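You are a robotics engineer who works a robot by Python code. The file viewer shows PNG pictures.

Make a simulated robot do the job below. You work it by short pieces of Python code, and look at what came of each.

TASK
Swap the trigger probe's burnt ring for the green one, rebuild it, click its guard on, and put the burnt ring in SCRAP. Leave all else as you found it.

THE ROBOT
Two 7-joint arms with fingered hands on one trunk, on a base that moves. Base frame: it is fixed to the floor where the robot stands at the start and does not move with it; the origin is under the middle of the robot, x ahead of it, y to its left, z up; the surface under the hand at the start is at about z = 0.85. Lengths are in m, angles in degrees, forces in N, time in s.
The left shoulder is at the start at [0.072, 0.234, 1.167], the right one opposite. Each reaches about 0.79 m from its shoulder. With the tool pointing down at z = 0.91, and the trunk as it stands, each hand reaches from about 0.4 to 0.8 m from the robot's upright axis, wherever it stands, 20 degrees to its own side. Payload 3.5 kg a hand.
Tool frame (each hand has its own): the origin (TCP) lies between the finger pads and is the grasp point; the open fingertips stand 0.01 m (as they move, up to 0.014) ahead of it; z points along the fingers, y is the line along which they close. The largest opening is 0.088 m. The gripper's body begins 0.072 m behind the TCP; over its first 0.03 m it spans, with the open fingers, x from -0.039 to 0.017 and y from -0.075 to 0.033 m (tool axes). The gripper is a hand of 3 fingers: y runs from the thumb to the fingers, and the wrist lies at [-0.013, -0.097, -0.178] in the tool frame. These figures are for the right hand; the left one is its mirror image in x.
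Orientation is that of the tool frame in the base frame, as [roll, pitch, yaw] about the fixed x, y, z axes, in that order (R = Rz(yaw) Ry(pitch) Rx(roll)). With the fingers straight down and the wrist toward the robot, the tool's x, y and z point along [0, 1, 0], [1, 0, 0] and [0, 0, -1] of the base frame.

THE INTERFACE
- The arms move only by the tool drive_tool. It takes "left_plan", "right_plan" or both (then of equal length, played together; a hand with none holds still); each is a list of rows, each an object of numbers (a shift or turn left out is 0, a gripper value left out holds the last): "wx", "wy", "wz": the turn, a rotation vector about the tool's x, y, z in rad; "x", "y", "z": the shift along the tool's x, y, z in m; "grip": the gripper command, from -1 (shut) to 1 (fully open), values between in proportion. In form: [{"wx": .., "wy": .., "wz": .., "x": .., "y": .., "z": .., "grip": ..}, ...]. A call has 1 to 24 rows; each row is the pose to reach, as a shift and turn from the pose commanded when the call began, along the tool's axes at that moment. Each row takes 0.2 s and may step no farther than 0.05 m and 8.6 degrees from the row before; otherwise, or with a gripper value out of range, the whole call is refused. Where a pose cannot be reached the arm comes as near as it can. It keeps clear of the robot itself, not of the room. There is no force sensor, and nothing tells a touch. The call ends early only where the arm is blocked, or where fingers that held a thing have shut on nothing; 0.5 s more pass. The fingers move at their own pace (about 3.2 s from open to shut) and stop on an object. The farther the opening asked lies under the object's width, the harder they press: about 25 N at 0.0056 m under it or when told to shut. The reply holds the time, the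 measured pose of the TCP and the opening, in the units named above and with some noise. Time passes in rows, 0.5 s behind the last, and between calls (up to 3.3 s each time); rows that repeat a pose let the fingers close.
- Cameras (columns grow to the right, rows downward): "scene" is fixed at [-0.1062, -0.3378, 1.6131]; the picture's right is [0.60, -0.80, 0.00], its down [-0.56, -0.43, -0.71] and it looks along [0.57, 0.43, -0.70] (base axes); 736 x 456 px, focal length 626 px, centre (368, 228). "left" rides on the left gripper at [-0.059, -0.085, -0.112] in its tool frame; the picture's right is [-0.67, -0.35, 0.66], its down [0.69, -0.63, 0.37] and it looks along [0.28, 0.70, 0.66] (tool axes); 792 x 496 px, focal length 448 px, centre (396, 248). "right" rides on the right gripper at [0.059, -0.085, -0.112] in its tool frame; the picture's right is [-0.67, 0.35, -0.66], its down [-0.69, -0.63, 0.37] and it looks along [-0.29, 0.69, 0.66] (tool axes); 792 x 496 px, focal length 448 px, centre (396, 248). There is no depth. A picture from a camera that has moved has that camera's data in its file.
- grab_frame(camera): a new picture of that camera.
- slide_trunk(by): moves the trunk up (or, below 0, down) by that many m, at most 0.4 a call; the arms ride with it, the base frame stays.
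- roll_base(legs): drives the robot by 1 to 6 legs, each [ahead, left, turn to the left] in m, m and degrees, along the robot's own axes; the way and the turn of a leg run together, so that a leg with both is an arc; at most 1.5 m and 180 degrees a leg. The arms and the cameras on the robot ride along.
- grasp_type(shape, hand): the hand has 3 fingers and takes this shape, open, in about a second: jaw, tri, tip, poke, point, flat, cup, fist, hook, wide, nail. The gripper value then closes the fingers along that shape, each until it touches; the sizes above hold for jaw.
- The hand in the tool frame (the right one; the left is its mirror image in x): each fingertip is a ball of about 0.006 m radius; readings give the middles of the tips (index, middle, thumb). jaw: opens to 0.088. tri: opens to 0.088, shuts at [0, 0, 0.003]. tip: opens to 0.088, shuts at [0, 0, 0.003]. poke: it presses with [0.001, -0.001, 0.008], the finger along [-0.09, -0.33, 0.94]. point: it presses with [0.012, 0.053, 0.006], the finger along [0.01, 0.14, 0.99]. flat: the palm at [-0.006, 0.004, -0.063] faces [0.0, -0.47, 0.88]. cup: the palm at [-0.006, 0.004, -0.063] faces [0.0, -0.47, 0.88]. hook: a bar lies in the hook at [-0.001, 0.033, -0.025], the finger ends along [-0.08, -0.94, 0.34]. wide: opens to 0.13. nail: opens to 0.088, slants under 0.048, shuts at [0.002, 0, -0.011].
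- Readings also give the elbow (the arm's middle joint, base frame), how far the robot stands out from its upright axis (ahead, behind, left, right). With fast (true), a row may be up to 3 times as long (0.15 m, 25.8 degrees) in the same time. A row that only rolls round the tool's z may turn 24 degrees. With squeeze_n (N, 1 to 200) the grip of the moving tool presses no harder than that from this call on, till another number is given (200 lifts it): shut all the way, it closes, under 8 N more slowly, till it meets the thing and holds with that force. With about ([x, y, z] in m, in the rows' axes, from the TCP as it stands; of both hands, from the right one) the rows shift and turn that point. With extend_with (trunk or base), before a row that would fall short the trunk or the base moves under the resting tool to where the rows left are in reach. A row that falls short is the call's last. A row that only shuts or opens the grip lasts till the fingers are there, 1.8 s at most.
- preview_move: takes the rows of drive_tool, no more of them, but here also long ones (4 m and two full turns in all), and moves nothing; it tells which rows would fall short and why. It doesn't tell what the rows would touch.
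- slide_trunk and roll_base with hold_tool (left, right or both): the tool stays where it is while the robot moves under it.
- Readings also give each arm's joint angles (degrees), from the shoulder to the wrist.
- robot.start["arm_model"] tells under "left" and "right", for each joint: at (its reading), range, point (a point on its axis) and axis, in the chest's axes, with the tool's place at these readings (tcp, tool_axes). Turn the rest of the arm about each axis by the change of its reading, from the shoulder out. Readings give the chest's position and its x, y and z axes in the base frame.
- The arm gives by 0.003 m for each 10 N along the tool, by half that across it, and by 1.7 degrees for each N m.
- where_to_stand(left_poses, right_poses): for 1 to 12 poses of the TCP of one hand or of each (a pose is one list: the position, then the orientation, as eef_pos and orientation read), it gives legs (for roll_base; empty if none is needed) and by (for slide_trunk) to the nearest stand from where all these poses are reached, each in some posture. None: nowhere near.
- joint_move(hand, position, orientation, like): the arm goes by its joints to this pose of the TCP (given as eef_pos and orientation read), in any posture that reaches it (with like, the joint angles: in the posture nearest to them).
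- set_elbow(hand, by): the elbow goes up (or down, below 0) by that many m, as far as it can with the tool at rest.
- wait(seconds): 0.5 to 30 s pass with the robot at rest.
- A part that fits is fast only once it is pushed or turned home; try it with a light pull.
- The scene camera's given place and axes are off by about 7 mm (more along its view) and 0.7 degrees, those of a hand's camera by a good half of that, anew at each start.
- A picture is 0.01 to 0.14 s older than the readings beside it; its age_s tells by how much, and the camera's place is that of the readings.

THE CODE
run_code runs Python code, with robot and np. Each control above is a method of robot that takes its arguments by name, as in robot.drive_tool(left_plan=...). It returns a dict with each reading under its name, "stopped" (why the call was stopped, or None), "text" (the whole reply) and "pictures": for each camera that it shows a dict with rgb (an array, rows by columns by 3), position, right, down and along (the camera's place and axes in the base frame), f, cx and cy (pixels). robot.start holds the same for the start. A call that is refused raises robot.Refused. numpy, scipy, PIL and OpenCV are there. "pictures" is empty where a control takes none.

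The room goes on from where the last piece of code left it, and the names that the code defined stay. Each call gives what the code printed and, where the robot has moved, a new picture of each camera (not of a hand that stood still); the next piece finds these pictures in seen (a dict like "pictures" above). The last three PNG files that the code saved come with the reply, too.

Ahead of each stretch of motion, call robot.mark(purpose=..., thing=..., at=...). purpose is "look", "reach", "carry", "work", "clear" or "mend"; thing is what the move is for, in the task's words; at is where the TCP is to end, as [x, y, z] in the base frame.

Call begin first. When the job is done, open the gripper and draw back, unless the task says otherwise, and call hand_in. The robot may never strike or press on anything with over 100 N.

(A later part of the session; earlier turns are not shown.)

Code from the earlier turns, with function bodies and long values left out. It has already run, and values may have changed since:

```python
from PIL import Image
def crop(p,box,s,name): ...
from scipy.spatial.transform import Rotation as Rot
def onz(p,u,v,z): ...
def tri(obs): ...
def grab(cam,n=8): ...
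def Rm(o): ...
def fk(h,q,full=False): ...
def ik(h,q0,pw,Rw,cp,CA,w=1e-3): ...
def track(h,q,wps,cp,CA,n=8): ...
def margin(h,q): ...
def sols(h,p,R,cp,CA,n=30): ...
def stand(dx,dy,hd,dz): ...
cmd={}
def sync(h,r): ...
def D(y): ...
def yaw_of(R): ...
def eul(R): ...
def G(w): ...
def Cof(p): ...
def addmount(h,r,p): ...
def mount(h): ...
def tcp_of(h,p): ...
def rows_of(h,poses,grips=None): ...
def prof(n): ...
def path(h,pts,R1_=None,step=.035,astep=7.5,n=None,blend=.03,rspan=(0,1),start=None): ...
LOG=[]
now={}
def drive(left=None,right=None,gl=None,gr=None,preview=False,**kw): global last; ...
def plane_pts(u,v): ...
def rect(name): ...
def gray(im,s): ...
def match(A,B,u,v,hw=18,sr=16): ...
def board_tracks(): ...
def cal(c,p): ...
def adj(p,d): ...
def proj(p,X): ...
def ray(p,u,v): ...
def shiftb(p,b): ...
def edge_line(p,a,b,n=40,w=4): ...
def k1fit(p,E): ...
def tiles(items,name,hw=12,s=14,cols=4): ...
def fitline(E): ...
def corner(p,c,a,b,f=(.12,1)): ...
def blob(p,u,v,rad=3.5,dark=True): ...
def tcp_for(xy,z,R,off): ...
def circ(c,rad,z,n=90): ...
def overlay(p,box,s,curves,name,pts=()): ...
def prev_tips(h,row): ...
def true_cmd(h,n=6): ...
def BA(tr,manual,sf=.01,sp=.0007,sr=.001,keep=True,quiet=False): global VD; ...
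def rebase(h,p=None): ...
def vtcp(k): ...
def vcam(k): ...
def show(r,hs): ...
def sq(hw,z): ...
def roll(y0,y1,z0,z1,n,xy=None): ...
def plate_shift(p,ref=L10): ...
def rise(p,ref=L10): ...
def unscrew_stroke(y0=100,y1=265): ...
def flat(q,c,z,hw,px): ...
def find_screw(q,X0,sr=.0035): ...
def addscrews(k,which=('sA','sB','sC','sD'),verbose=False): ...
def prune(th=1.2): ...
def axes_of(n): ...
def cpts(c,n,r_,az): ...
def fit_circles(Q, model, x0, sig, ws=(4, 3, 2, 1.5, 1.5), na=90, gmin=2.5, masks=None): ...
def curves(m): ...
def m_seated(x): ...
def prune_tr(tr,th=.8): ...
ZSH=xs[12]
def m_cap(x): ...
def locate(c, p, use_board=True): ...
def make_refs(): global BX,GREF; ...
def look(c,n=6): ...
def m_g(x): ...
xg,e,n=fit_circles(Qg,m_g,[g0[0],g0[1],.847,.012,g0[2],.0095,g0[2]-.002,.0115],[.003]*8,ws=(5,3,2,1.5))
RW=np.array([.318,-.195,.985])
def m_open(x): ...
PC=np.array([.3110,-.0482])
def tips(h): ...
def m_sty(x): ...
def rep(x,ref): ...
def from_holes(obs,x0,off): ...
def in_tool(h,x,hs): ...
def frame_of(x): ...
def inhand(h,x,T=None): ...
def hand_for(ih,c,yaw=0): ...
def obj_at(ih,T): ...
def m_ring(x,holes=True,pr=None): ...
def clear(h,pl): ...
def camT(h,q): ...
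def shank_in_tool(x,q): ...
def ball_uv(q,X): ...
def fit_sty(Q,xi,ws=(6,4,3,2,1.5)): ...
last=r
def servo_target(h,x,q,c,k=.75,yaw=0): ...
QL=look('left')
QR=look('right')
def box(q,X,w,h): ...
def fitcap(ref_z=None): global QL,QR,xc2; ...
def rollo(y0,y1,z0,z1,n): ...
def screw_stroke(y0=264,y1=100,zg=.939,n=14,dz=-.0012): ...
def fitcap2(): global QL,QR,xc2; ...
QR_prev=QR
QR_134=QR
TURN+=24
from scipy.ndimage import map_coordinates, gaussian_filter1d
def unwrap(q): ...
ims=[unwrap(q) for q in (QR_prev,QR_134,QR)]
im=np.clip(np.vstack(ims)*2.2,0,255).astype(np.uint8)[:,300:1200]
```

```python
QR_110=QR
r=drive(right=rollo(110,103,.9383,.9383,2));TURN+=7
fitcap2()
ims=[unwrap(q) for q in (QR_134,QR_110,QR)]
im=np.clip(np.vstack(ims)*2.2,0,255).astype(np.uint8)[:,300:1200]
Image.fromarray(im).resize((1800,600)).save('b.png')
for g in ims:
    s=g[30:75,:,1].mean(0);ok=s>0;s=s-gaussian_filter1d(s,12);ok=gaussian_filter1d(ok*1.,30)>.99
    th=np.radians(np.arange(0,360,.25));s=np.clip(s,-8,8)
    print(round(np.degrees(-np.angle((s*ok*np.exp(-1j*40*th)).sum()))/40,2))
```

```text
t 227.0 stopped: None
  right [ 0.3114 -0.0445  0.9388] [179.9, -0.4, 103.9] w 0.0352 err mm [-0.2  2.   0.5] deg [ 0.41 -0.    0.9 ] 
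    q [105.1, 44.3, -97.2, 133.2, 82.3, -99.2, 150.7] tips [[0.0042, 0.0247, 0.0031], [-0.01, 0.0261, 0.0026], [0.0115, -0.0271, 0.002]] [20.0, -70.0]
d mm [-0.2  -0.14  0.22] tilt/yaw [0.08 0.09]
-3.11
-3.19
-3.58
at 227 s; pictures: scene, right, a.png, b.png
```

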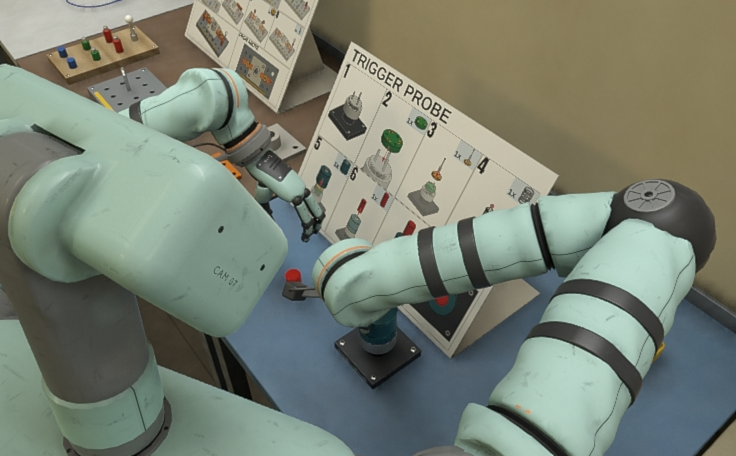

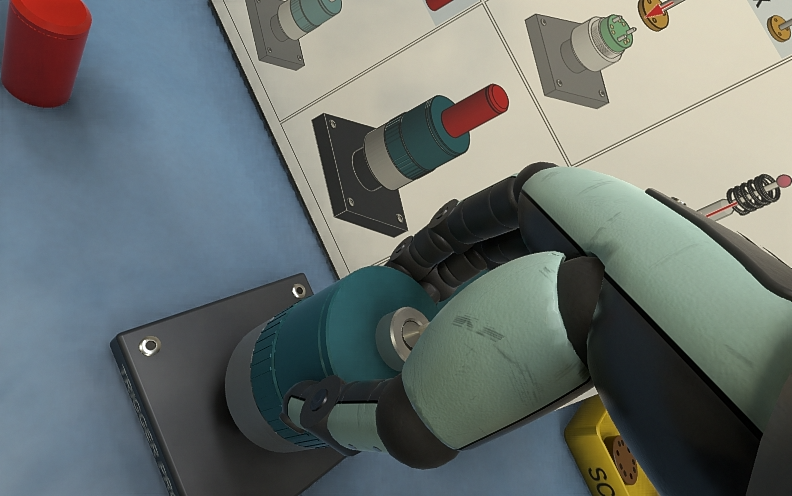

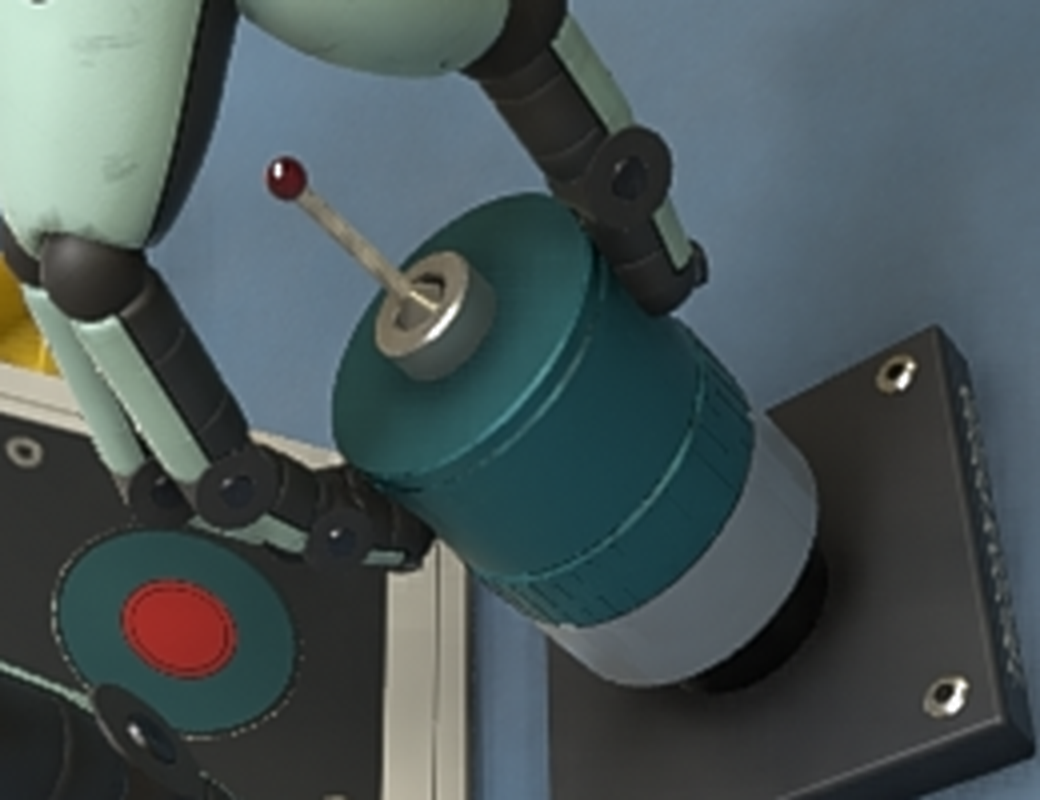

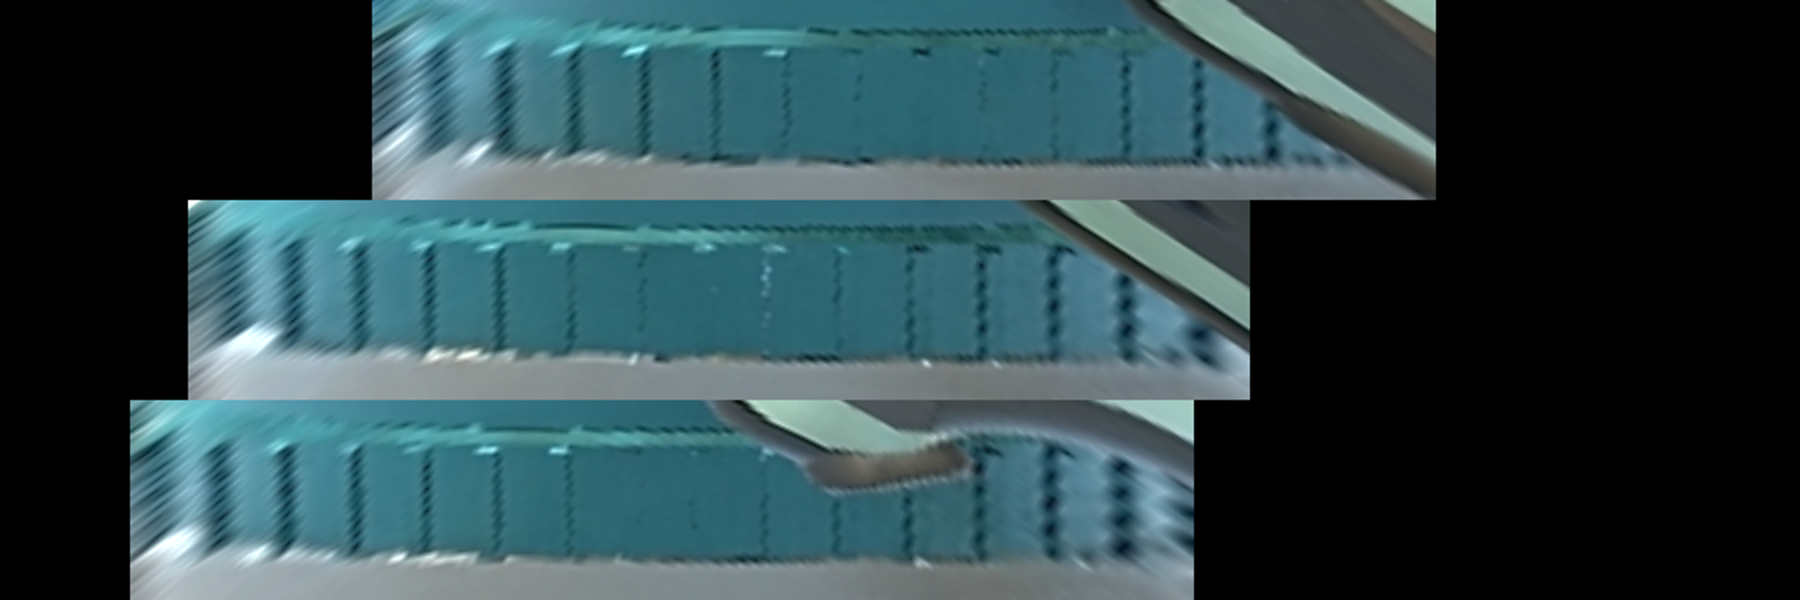

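```python
print(xg)
res=fit_circles([QL,QR_prev,QR_134,QR],m_g,xg,[.003,.003,.0005,.0003,.0005,.0003,.0005,.0003][:len(xg)],ws=(6,4,3,2,1.5))
xg2=res[0] if isinstance(res,tuple) else res
print(xg2)
overlay(QL,box(QL,np.r_[xg2[:2],.87],80,70),6,curves(m_g(xg2)),'a.png')
overlay(QR_prev,box(QR_prev,np.r_[xg2[:2],.87],70,60),6,curves(m_g(xg2)),'b.png')
print(cmd['left'],now['left'],QL['tcp'])
print(last['text'])
```

```text
[0.3198 0.117  0.8477 0.0119 0.8954 0.0101 0.8935 0.0122]
[0.3199 0.1169 0.8479 0.0119 0.8932 0.0119 0.8934 0.0121]
(array([0.325, 0.115, 0.995]), array([[ 0.9703,  0.2419,  0.    ],
       [ 0.2419, -0.9703, -0.    ],
       [ 0.    ,  0.    , -1.    ]])) (array([0.3249, 0.1148, 0.9947]), array([[ 0.9694,  0.2453, -0.003 ],
       [ 0.2453, -0.9694, -0.0025],
       [-0.0035,  0.0017, -1.    ]])) (array([0.3242, 0.1179, 0.9938]), array([[ 0.9695,  0.2452,  0.0005],
       [ 0.2452, -0.9695, -0.004 ],
       [-0.0005,  0.004 , -1.    ]]))
clock: 227.0
left_eef_pos: [0.3239, 0.118, 0.9939]
left_orientation: [179.8, 0.2, 14.2]
left_gripper_width: 0.0441
left_shape: tri
left_fingertips: [[-0.0068, 0.0291, 0.0044], [0.0071, 0.0273, 0.0029], [-0.0007, -0.0286, 0.0025]]
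left_joint angles: [61.5, 51.3, -36.0, 107.3, 124.8, -95.3, -1.3]
left_elbow: [0.0969, 0.3785, 1.0752]
right_eef_pos: [0.3114, -0.0445, 0.9388]
right_orientation: [179.9, -0.4, 103.9]
right_gripper_width: 0.0352
right_shape: jaw
right_fingertips: [[0.0042, 0.0247, 0.0031], [-0.01, 0.0261, 0.0026], [0.0115, -0.0271, 0.002]]
right_joint angles: [105.1, 44.3, -97.2, 133.2, 82.3, -99.2, 150.7]
right_elbow: [0.3426, -0.3183, 1.2338]
right joints allow a turn about the tool's z of: [20.0, -70.0]
trunk travel left (down, up): [-0.231, 0.223]
robot x, y, heading: [-0.082, -0.0993, 15.0]
stands out: [0.519, 0.264, 0.492, 0.389]
chest position: [-0.0718, -0.0935, 1.155]
chest axes: [[0.9575, 0.2547, -0.1353], [-0.2572, 0.9664, -0.0013], [0.1304, 0.0361, 0.9908]]
at 227 s; pictures: a.png, b.png
```

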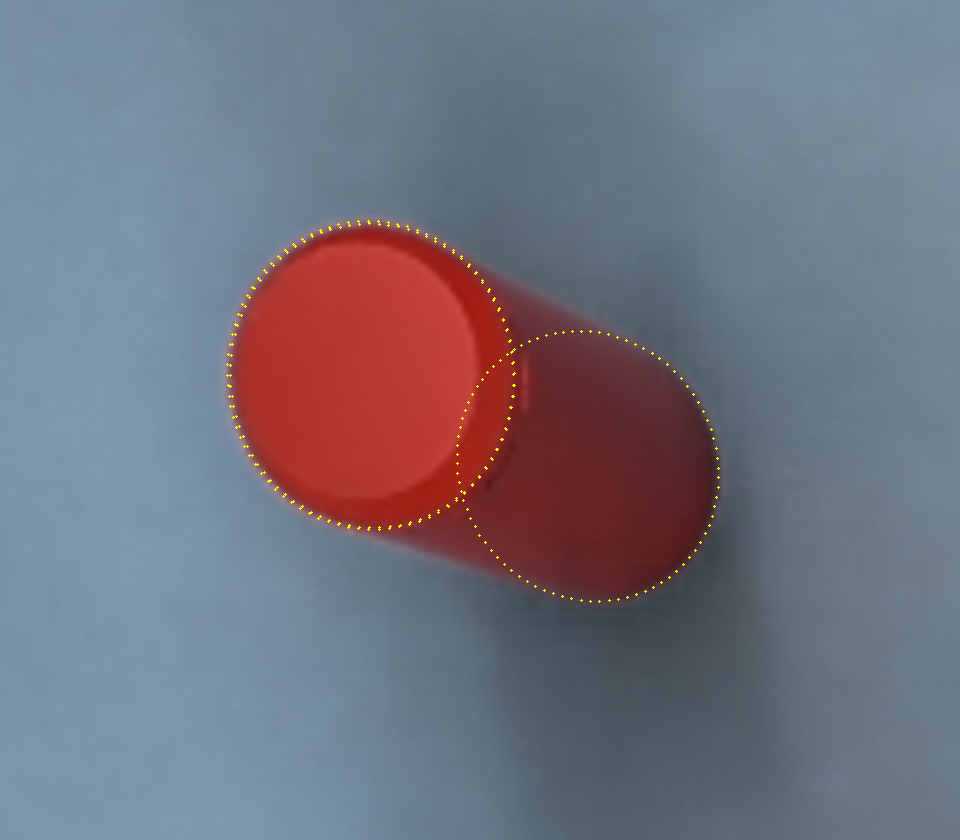

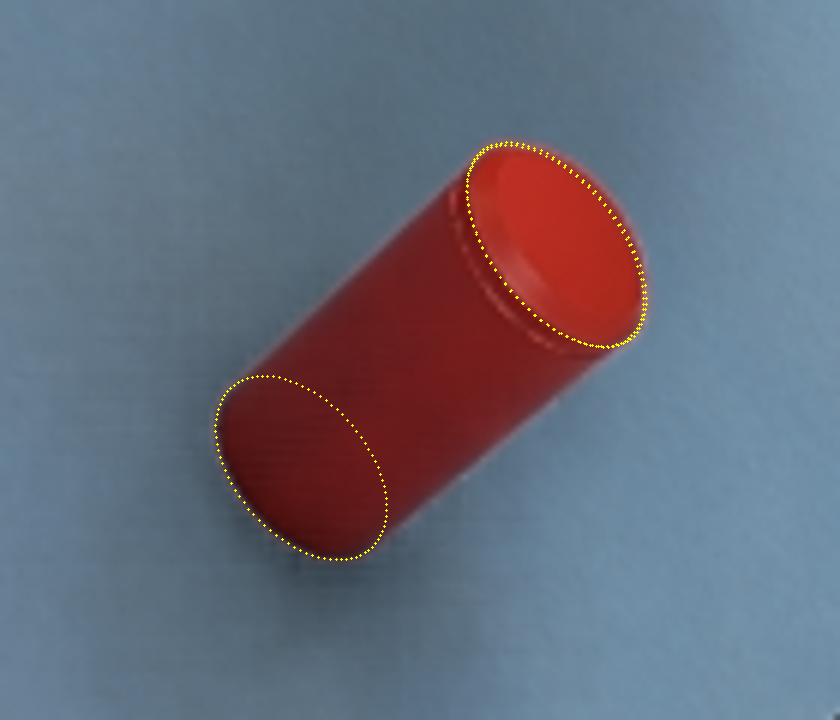

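```python
p,R=cmd['right']
pl=path('right',[np.r_[PC,1.022],[.316,-.14,1.022],RW],D(168),step=.035,blend=.03,rspan=(.1,1))
def dist_probe(h,pl,w=.07):
    out=[]
    for p,R in pl:
        pts=[p+R@np.array(a) for a in ([.005,w/2+.006,.003],[-.009,w/2+.006,.003],[0,-w/2-.006,.003])]
        out.append(min(min(np.hypot(max(0,np.linalg.norm(a[:2]-PC)-.003),max(0,a[2]-.9915)),np.hypot(max(0,np.linalg.norm(a[:2]-PC)-.025),max(0,a[2]-.951)))-.006 for a in pts))
    return np.round(out,3)
print(dist_probe('right',pl),clear('right',pl))
pl=[(p,R)]+pl
_=drive(right=pl,gr=[G(.07)]*len(pl),preview=True)
if 'every row' in _['text']:
    robot.mark(purpose='clear',thing='probe cap',at=list(map(float,RW)))
    r=drive(right=pl,gr=[G(.07)]*len(pl))
    fitcap2();print(r['left_eef_pos'])
    crop(QR,box(QR,np.r_[PC,.94],120,100),4,'b.png')
```

```text
[0.009 0.013 0.03  0.033 0.034 0.034 0.04  0.051 0.063 0.07  0.077 0.081] [0.069 0.079 0.092 0.104 0.109 0.106 0.104 0.1   0.094 0.088 0.084 0.083]
every row is in reach
right fingertips at the last pose, as now bent (base frame): [[0.32, -0.17, 0.983], [0.334, -0.172, 0.983], [0.301, -0.219, 0.984]]
t 231.5 stopped: None
  right [ 0.3173 -0.1965  0.9863] [179.9, -0.2, 167.8] w 0.0679 err mm [-0.7 -1.5  1.3] deg [ 0.14  0.17 -0.2 ] 
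    q [84.6, 96.8, -80.1, 138.5, 109.9, -44.3, 6.5] tips [[0.0047, 0.0407, 0.0022], [-0.0099, 0.0415, 0.0028], [0.0021, -0.0427, 0.0017]] [10.0, -80.0]
d mm [-0.12 -0.38  0.09] tilt/yaw [0.1  0.17]
[0.3235, 0.1166, 0.9933]
at 232 s; pictures: scene, right, a.png, b.png
```

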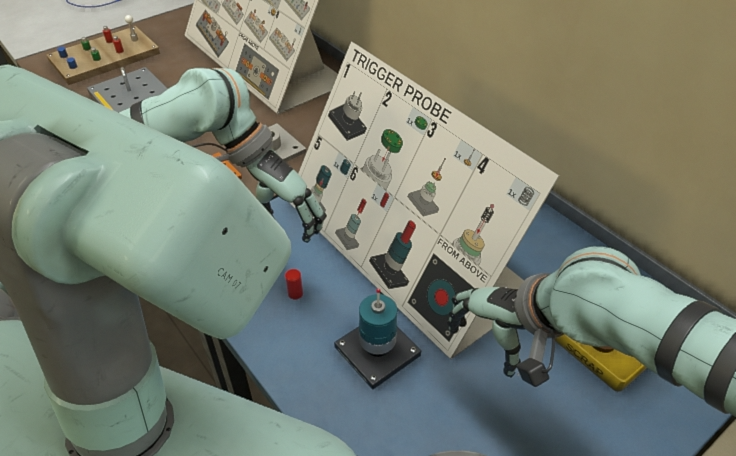

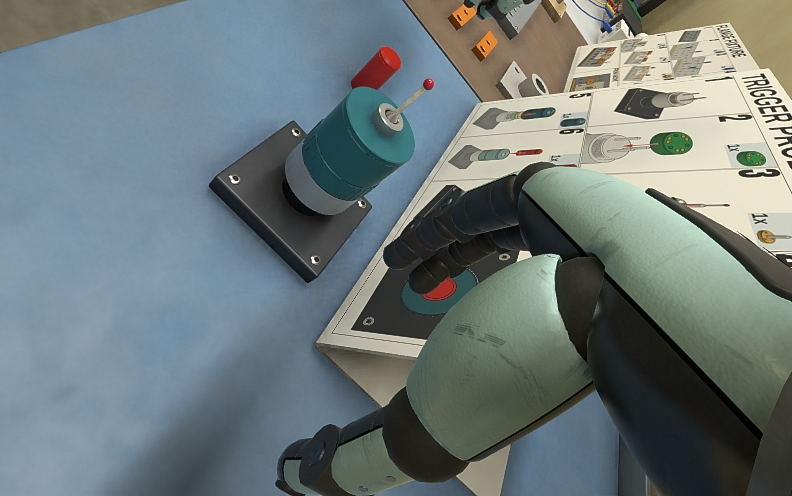

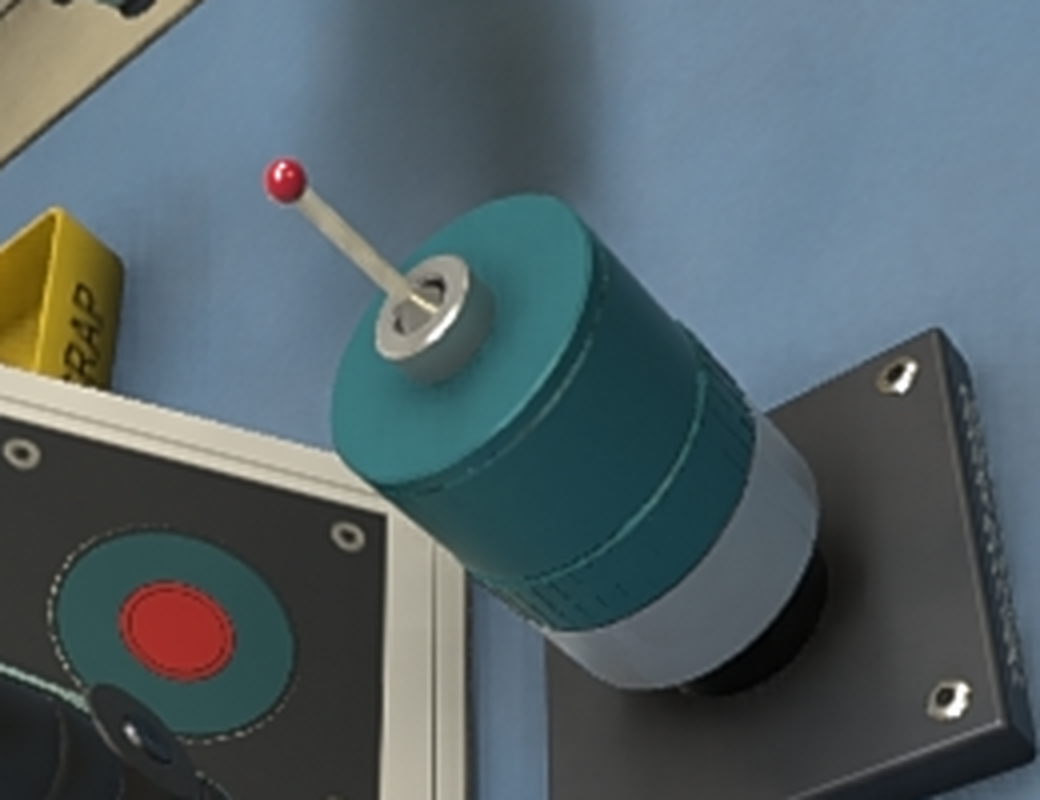

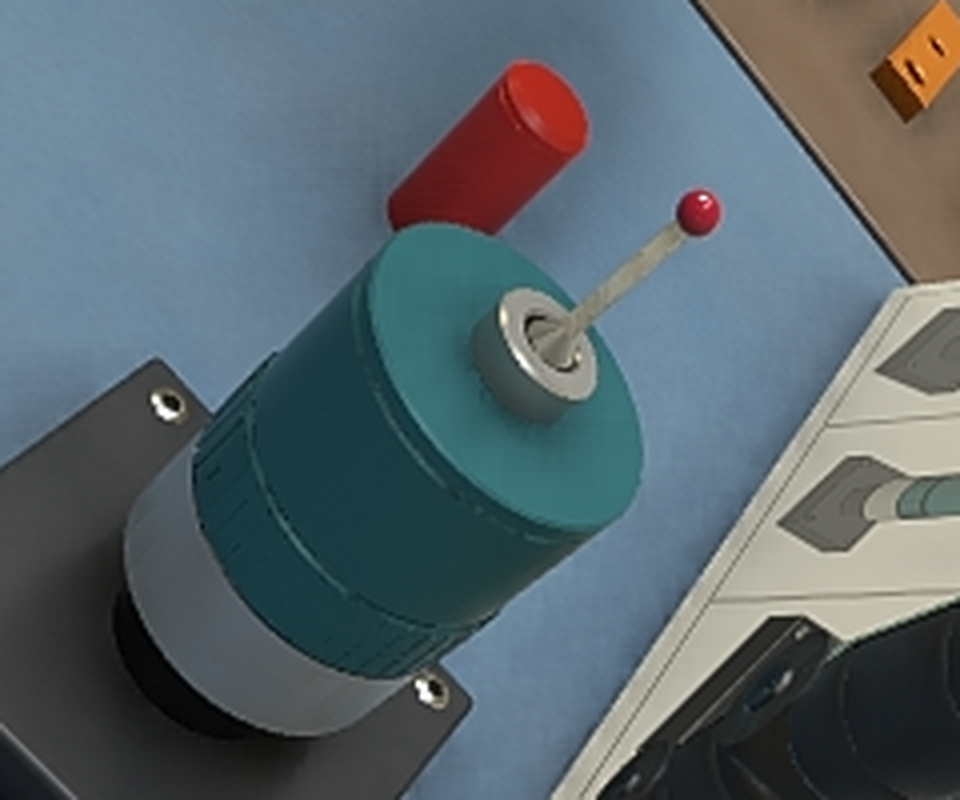

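```python
for r_ in LOG[:12]:
    print(r_['clock'],r_['left_eef_pos'],r_['left_orientation'],r_['left_gripper_width'],r_['left_fingertips'],r_['left_joint angles'])
YG=0
gG=np.r_[xg2[:2],.8786]
pa=path('left',[np.r_[gG[:2],.93],gG],D(YG),step=.03,rspan=(0,.6))
pb=path('left',[np.r_[gG[:2],1.04],np.r_[PC,1.04],np.r_[PC,.975]],D(-10),step=.04,start=pa[-1])
_=drive(left=pa+pb,preview=True);print(clear('left',pa+pb))
```

```text
4.3 [0.3136, -0.047, 1.036] [179.8, -0.1, 45.0] 0.0593 [[-0.0052, 0.0363, 0.0037], [0.0092, 0.0364, 0.0034], [0.0005, -0.0367, 0.0017]] [80.1, 34.2, -50.2, 118.8, 95.7, -96.5, 64.2]
6.6 [0.3058, -0.0465, 0.9807] [179.9, -0.1, 45.0] 0.0353 [[-0.005, 0.0246, 0.0032], [0.0096, 0.024, 0.0028], [0.0001, -0.0249, 0.0037]] [72.2, 32.8, -52.9, 121.1, 86.7, -94.8, 62.5]
8.3 [0.3075, -0.0496, 0.9808] [179.9, -0.1, 45.0] 0.0171 [[-0.0044, 0.0127, 0.0032], [0.01, 0.0162, 0.0029], [-0.0008, -0.0123, 0.0023]] [72.4, 32.3, -53.1, 120.5, 86.5, -94.6, 62.5]
10.6 [0.3071, -0.0489, 1.0426] [179.9, -0.1, 45.0] 0.0163 [[-0.0063, 0.0137, 0.003], [0.0102, 0.0173, 0.0027], [-0.0006, -0.0121, 0.0017]] [81.8, 34.6, -50.3, 119.8, 97.2, -97.1, 66.1]
13.4 [0.3139, 0.1158, 0.8819] [179.9, -0.1, 45.0] 0.0168 [[-0.0054, 0.0106, 0.0027], [0.0102, 0.0173, 0.0027], [0.0003, -0.0132, 0.0011]] [42.4, 48.3, -37.6, 118.3, 84.7, -81.1, 24.1]
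15.2 [0.3144, 0.1139, 0.8786] [179.9, -0.1, 45.0] 0.0485 [[-0.0064, 0.0303, 0.0035], [0.0094, 0.0311, 0.0037], [0.0012, -0.0318, 0.0022]] [42.3, 48.1, -37.8, 118.1, 84.3, -80.9, 23.9]
16.7 [0.3294, 0.1089, 0.9668] [-179.9, -0.3, 25.0] 0.0486 [[-0.0064, 0.0303, 0.0035], [0.0094, 0.0311, 0.0037], [0.0012, -0.0318, 0.0022]] [57.1, 49.6, -35.9, 111.1, 112.0, -90.4, 8.3]
24.2 [0.3297, 0.1093, 0.9656] [-180.0, -0.3, 25.1] 0.0486 [[-0.0064, 0.0303, 0.0035], [0.0094, 0.0311, 0.0037], [0.0012, -0.0318, 0.0022]] [56.8, 49.5, -35.9, 111.0, 111.7, -90.3, 8.2]
26.0 [0.3298, 0.1093, 0.9655] [-180.0, -0.3, 25.1] 0.0486 [[-0.0064, 0.0303, 0.0035], [0.0094, 0.0311, 0.0037], [0.0012, -0.0318, 0.0022]] [56.8, 49.5, -35.9, 111.0, 111.7, -90.3, 8.2]
27.0 [0.3295, 0.109, 0.9658] [-179.9, -0.3, 25.1] 0.0486 [[-0.0064, 0.0303, 0.0035], [0.0094, 0.0311, 0.0037], [0.0012, -0.0318, 0.0022]] [56.8, 49.5, -35.9, 111.0, 111.7, -90.3, 8.2]
29.9 [0.3294, 0.1094, 0.9661] [-180.0, -0.3, 25.1] 0.0486 [[-0.0064, 0.0303, 0.0035], [0.0094, 0.0311, 0.0037], [0.0012, -0.0318, 0.0022]] [56.8, 49.5, -35.9, 111.1, 111.7, -90.3, 8.3]
30.9 [0.3299, 0.1098, 0.9659] [-180.0, -0.3, 25.1] 0.0486 [[-0.0064, 0.0303, 0.0035], [0.0094, 0.0311, 0.0037], [0.0012, -0.0318, 0.0022]] [56.9, 49.6, -35.9, 111.2, 111.7, -90.4, 8.3]
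every row is in reach
left fingertips at the last pose, as now bent (base frame): [[0.299, -0.075, 0.97], [0.313, -0.076, 0.971], [0.316, -0.019, 0.971]]
[0.125 0.115 0.104 0.091 0.086 0.091 0.107 0.128 0.148 0.163 0.158 0.151
 0.145 0.131 0.115 0.108]
at 232 s; pictures: scene
```

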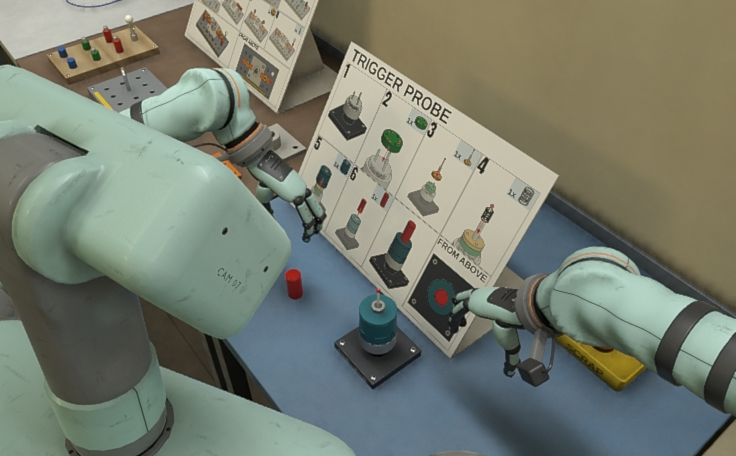

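```python
YG=40
gG=np.r_[xg2[:2],.886]
pa=path('left',[np.r_[gG[:2],.93],gG],D(YG),step=.03,rspan=(0,.8))
pb=path('left',[np.r_[gG[:2],1.04],np.r_[PC,1.04],np.r_[PC,.975]],D(YG),step=.04,start=pa[-1])
_=drive(left=pa+pb,preview=True);print(clear('left',pa+pb))
def m_gt(x):
    n=np.array([x[3],x[4],1]);n/=np.linalg.norm(n)
    return [(x[:3],n,.0119,'front'),(x[:3]+n*.0477,n,.0101,'all'),(x[:3]+n*.0456,n,.0120,'all')]
def fitg(x0,Q=None,sig=[.003]*3+[.06]*2,ws=(8,6,4,3,2,1.5),ref=None):
    global QL,QR,xg3
    QL=look('left');QR=look('right')
    res=fit_circles([QL,QR],m_gt,x0,sig,ws=ws)
    xg3=res[0] if isinstance(res,tuple) else res
    rep(xg3,np.r_[PC,.9485] if ref is None else ref);print(in_tool('left',xg3,[0,.028,.048]))
    overlay(QL,box(QL,xg3[:3]+[0,0,.015],130,110),4,curves(m_gt(xg3)),'a.png')
    overlay(QR,box(QR,xg3[:3]+[0,0,.015],80,70),6,curves(m_gt(xg3)),'b.png')
if 'every row' in _['text']:
    robot.mark(purpose='reach',thing='guard',at=[float(gG[0]),float(gG[1]),.879])
    r=drive(left=pa,gl=[G(.042)]*len(pa))
    fitg(np.r_[xg2[:2],.8477,0,0],sig=[.003,.003,.001,.01,.01],ref=np.r_[xg2[:2],.8477])
    print(camT('left',QL))
```

```text
every row is in reach
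left fingertips at the last pose, as now bent (base frame): [[0.324, -0.074, 0.97], [0.334, -0.064, 0.971], [0.292, -0.025, 0.971]]
[0.124 0.112 0.099 0.087 0.075 0.07  0.076 0.093 0.112 0.132 0.143 0.137
 0.131 0.124 0.109 0.092 0.086]
t 233.1 stopped: None
  left [0.3192 0.1171 0.8868] [180.0, 0.2, 40.2] w 0.042 err mm [-0.7  0.2  0.8] deg [-0.13  0.15  0.2 ] 
    q [44.7, 49.3, -38.6, 115.5, 89.9, -79.7, 17.2] tips [[-0.0069, 0.0277, 0.0043], [0.0072, 0.027, 0.0031], [-0.0001, -0.0278, 0.0028]] [250.0, -80.0]
d mm [ 0.25 -0.05 -0.11] tilt/yaw [0.12 0.05]
[array([ 0.7,  0.8, 36.7]), array([0.7, 0.8, 8.7]), array([  0.6,   0.9, -11.3])]
(array([0.3188, 0.1171, 0.8852]), array([[ 0.7635,  0.6458, -0.0043],
       [ 0.6458, -0.7635, -0.002 ],
       [-0.0046, -0.0012, -1.    ]]))
at 233 s; pictures: scene, left, a.png, b.png
```

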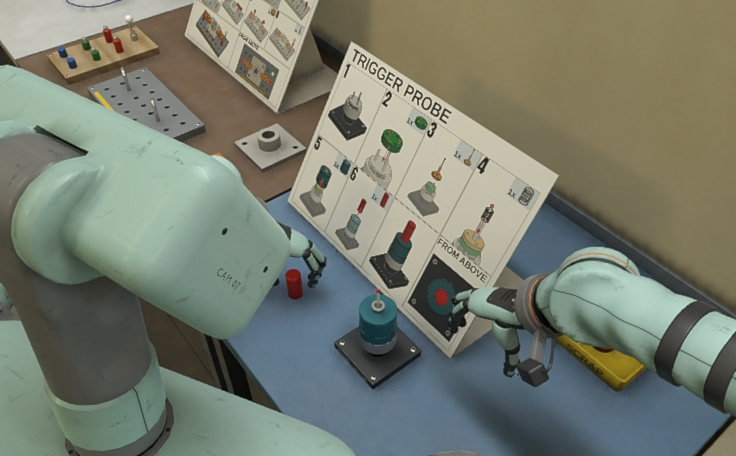

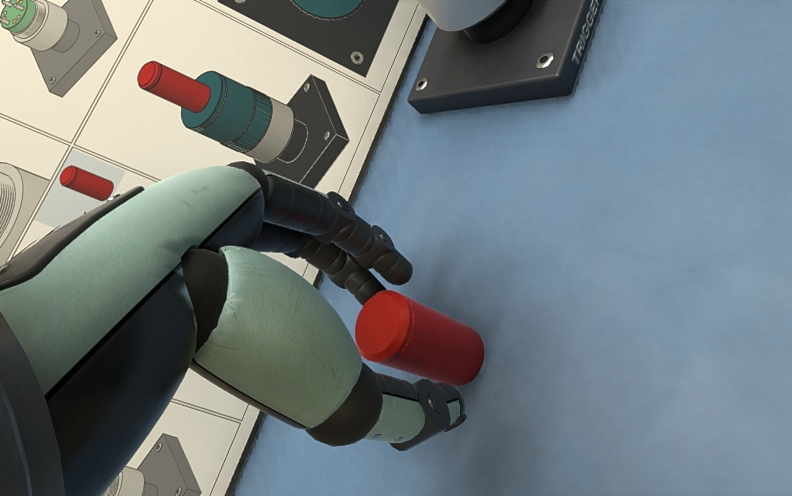

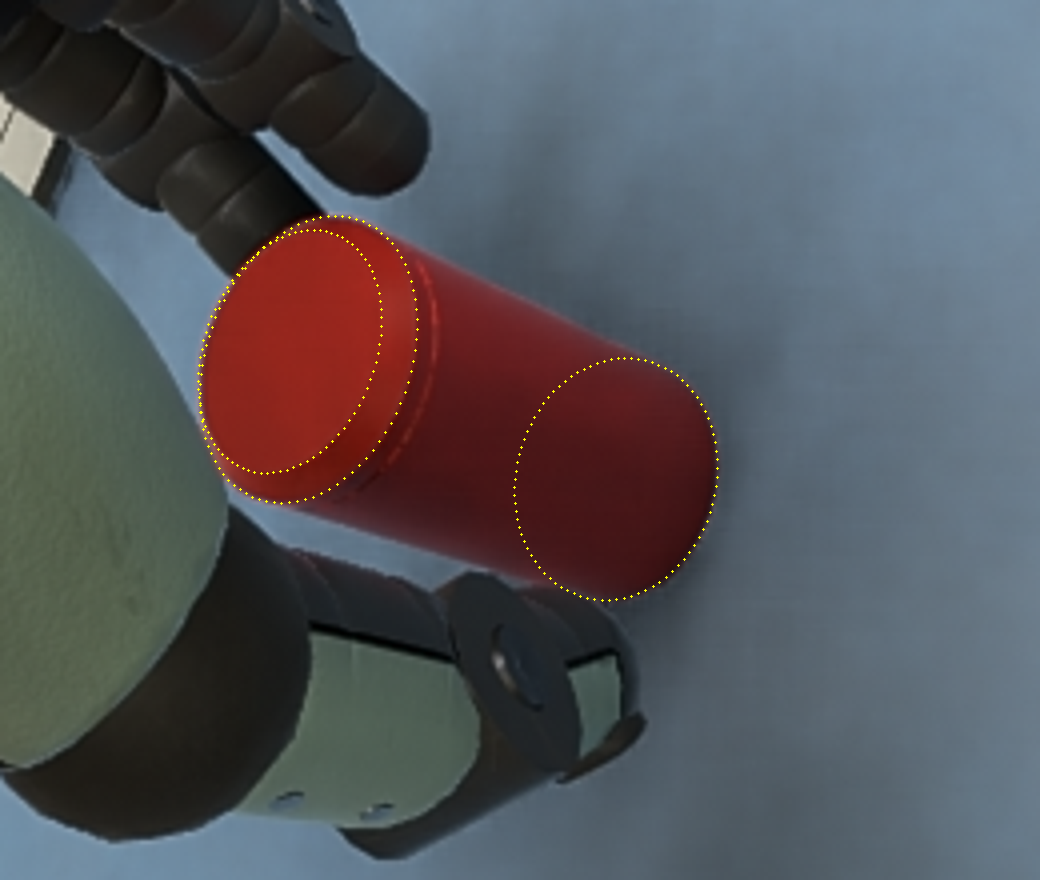

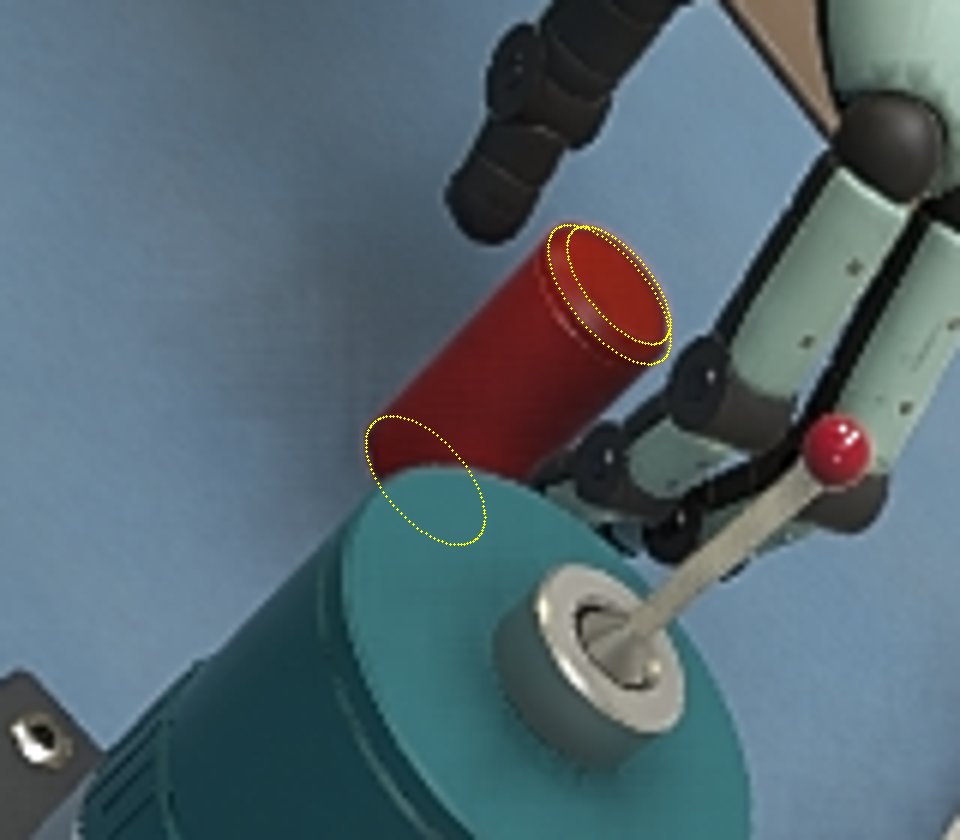

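```python
p,R=cmd['left']
p1=p+R@np.array([.0007,.0012,.006])
r=drive(left=[(p+(p1-p)*.6,R),(p1,R),(p1,R)],gl=[G(.036),G(.032),-1],squeeze_n=200)
fitg(np.r_[xg2[:2],.8477,0,0],sig=[.003,.003,.001,.06,.06],ref=np.r_[xg2[:2],.8477])
```

```text
t 235.3 stopped: None
  left [0.3197 0.117  0.8787] [-180.0, 0.2, 40.1] w 0.0201 err mm [-1.5  0.6 -1.3] deg [-0.13  0.15  0.1 ] 
    q [44.2, 48.7, -38.9, 114.7, 89.1, -79.2, 16.3] tips [[-0.0076, 0.0158, 0.0036], [0.0078, 0.0135, 0.0025], [-0.0009, -0.0141, 0.0024]] [250.0, -90.0]
d mm [-0.28 -2.61  0.95] tilt/yaw [ 1.27 -1.5 ]
[array([-1.7,  2. , 27.6]), array([-1.8,  3. , -0.4]), array([ -1.9,   3.7, -20.4])]
at 235 s; pictures: scene, left, a.png, b.png
```

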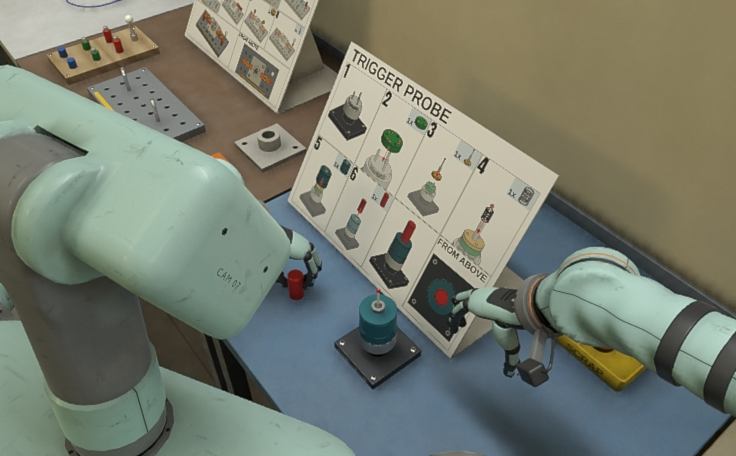

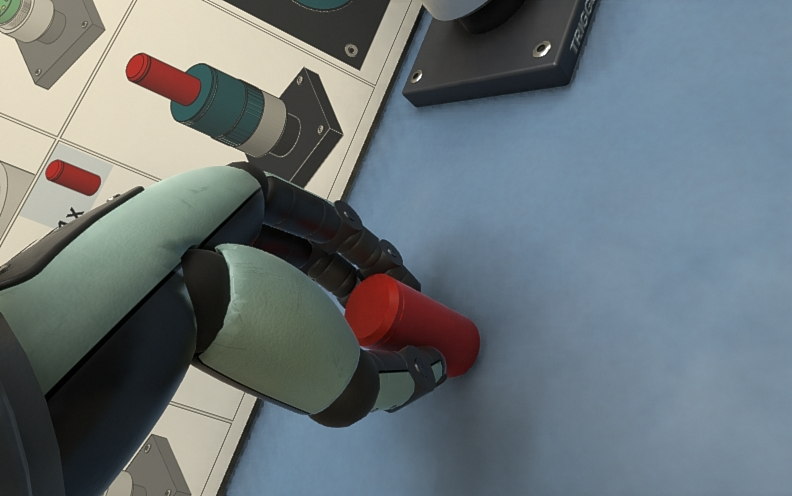

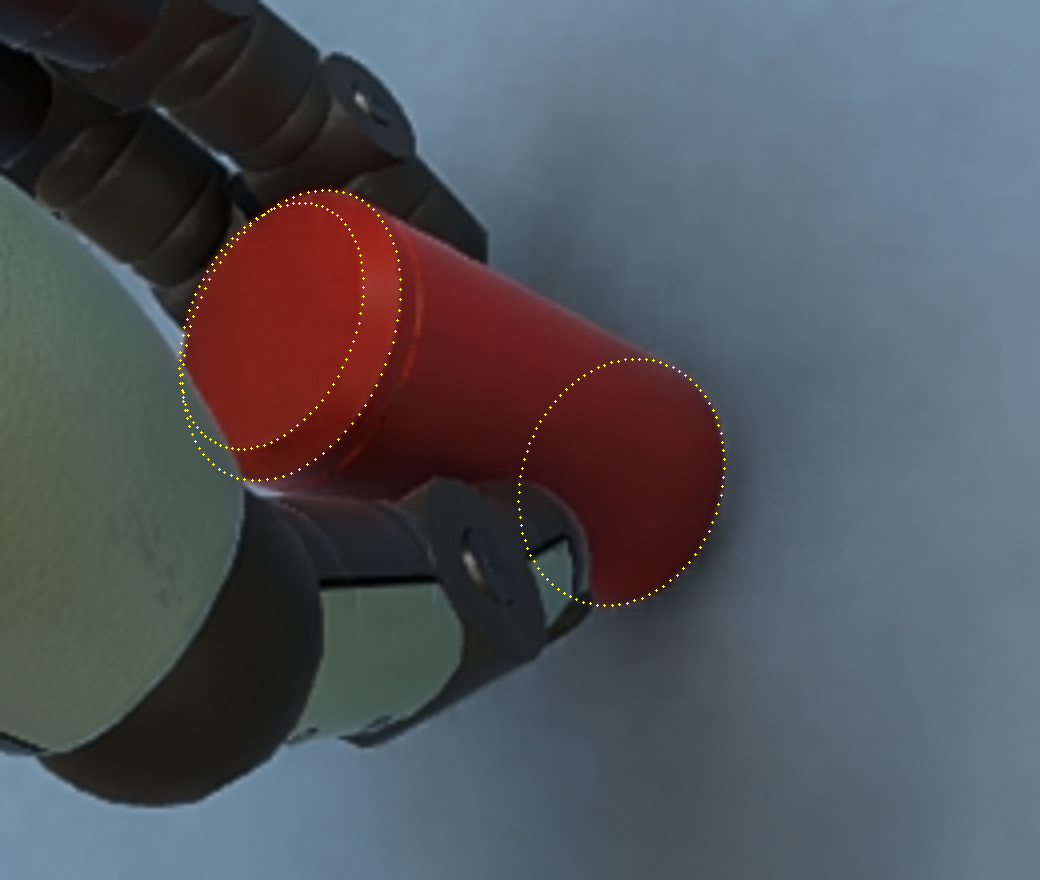

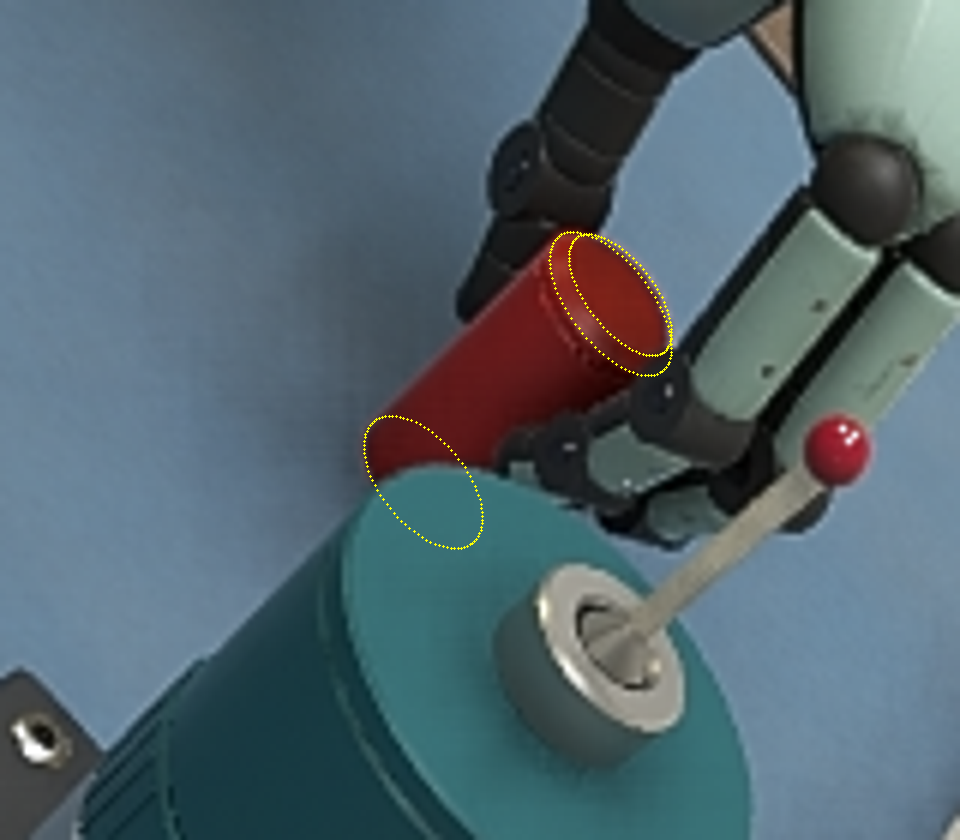

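```python
def ih_of(x,T):
    p,R=T;n=np.array([x[3],x[4],1.]);n/=np.linalg.norm(n);return R.T@(x[:3]-p),R.T@n
def pose_for(ih,c,Rref):
    n=Rref@ih[1];w=np.cross(n,[0,0,1.]);s=np.linalg.norm(w)
    R=Rot.from_rotvec(w/s*np.arcsin(s)).as_matrix()@Rref if s>1e-9 else Rref
    return np.array(c)-R@ih[0],R
ihg=ih_of(xg3,cmd['left'])
pT,RT=pose_for(ihg,np.r_[PC,.998],cmd['left'][1]);print(pT,eul(RT))
p=cmd['left'][0]
pl=path('left',[np.r_[p[:2],1.045],np.r_[pT[:2],1.045],pT],RT,step=.035,blend=.05,rspan=(.2,.9))
_=drive(left=pl,preview=True);print(clear('left',pl));print(np.round([a for a,_ in pl],3))
if 'every row' in _['text']:
    robot.mark(purpose='carry',thing='guard',at=[float(pT[0]),float(pT[1]),.98])
    r=drive(left=pl)
    fitg(np.r_[PC,.998,0,0])
```

```text
[ 0.3119 -0.0452  1.0293] [178.04  -0.01  40.  ]
every row is in reach
left fingertips at the last pose, as now bent (base frame): [[0.316, -0.061, 1.026], [0.326, -0.049, 1.026], [0.302, -0.034, 1.026]]
[0.071 0.086 0.103 0.12  0.136 0.142 0.138 0.132 0.127 0.119 0.114]
[[ 0.321  0.116  0.892]
 [ 0.321  0.116  0.921]
 [ 0.321  0.116  0.954]
 [ 0.321  0.116  0.988]
 [ 0.321  0.111  1.021]
 [ 0.32   0.086  1.042]
 [ 0.318  0.053  1.045]
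 [ 0.316  0.019  1.045]
 [ 0.314 -0.015  1.045]
 [ 0.312 -0.043  1.04 ]
 [ 0.312 -0.045  1.029]]
t 238.0 stopped: None
  left [ 0.3118 -0.044   1.0305] [178.2, 0.1, 39.9] w 0.015 err mm [-0.1  1.2  1.2] deg [ 0.05  0.19 -0.1 ] 
    q [78.1, 35.8, -49.7, 119.2, 95.5, -91.6, 55.9] tips [[-0.0077, 0.0154, 0.0024], [0.0082, 0.0112, 0.0029], [-0.0007, -0.012, 0.002]] [100.0, -120.0]
d mm [-2.4   0.05 51.89] tilt/yaw [ 2.97 -1.13]
[array([-5.1,  0.3, 27.6]), array([-4.4,  2.5, -0.3]), array([ -3.9,   4.1, -20.2])]
at 238 s; pictures: scene, left, a.png, b.png
```

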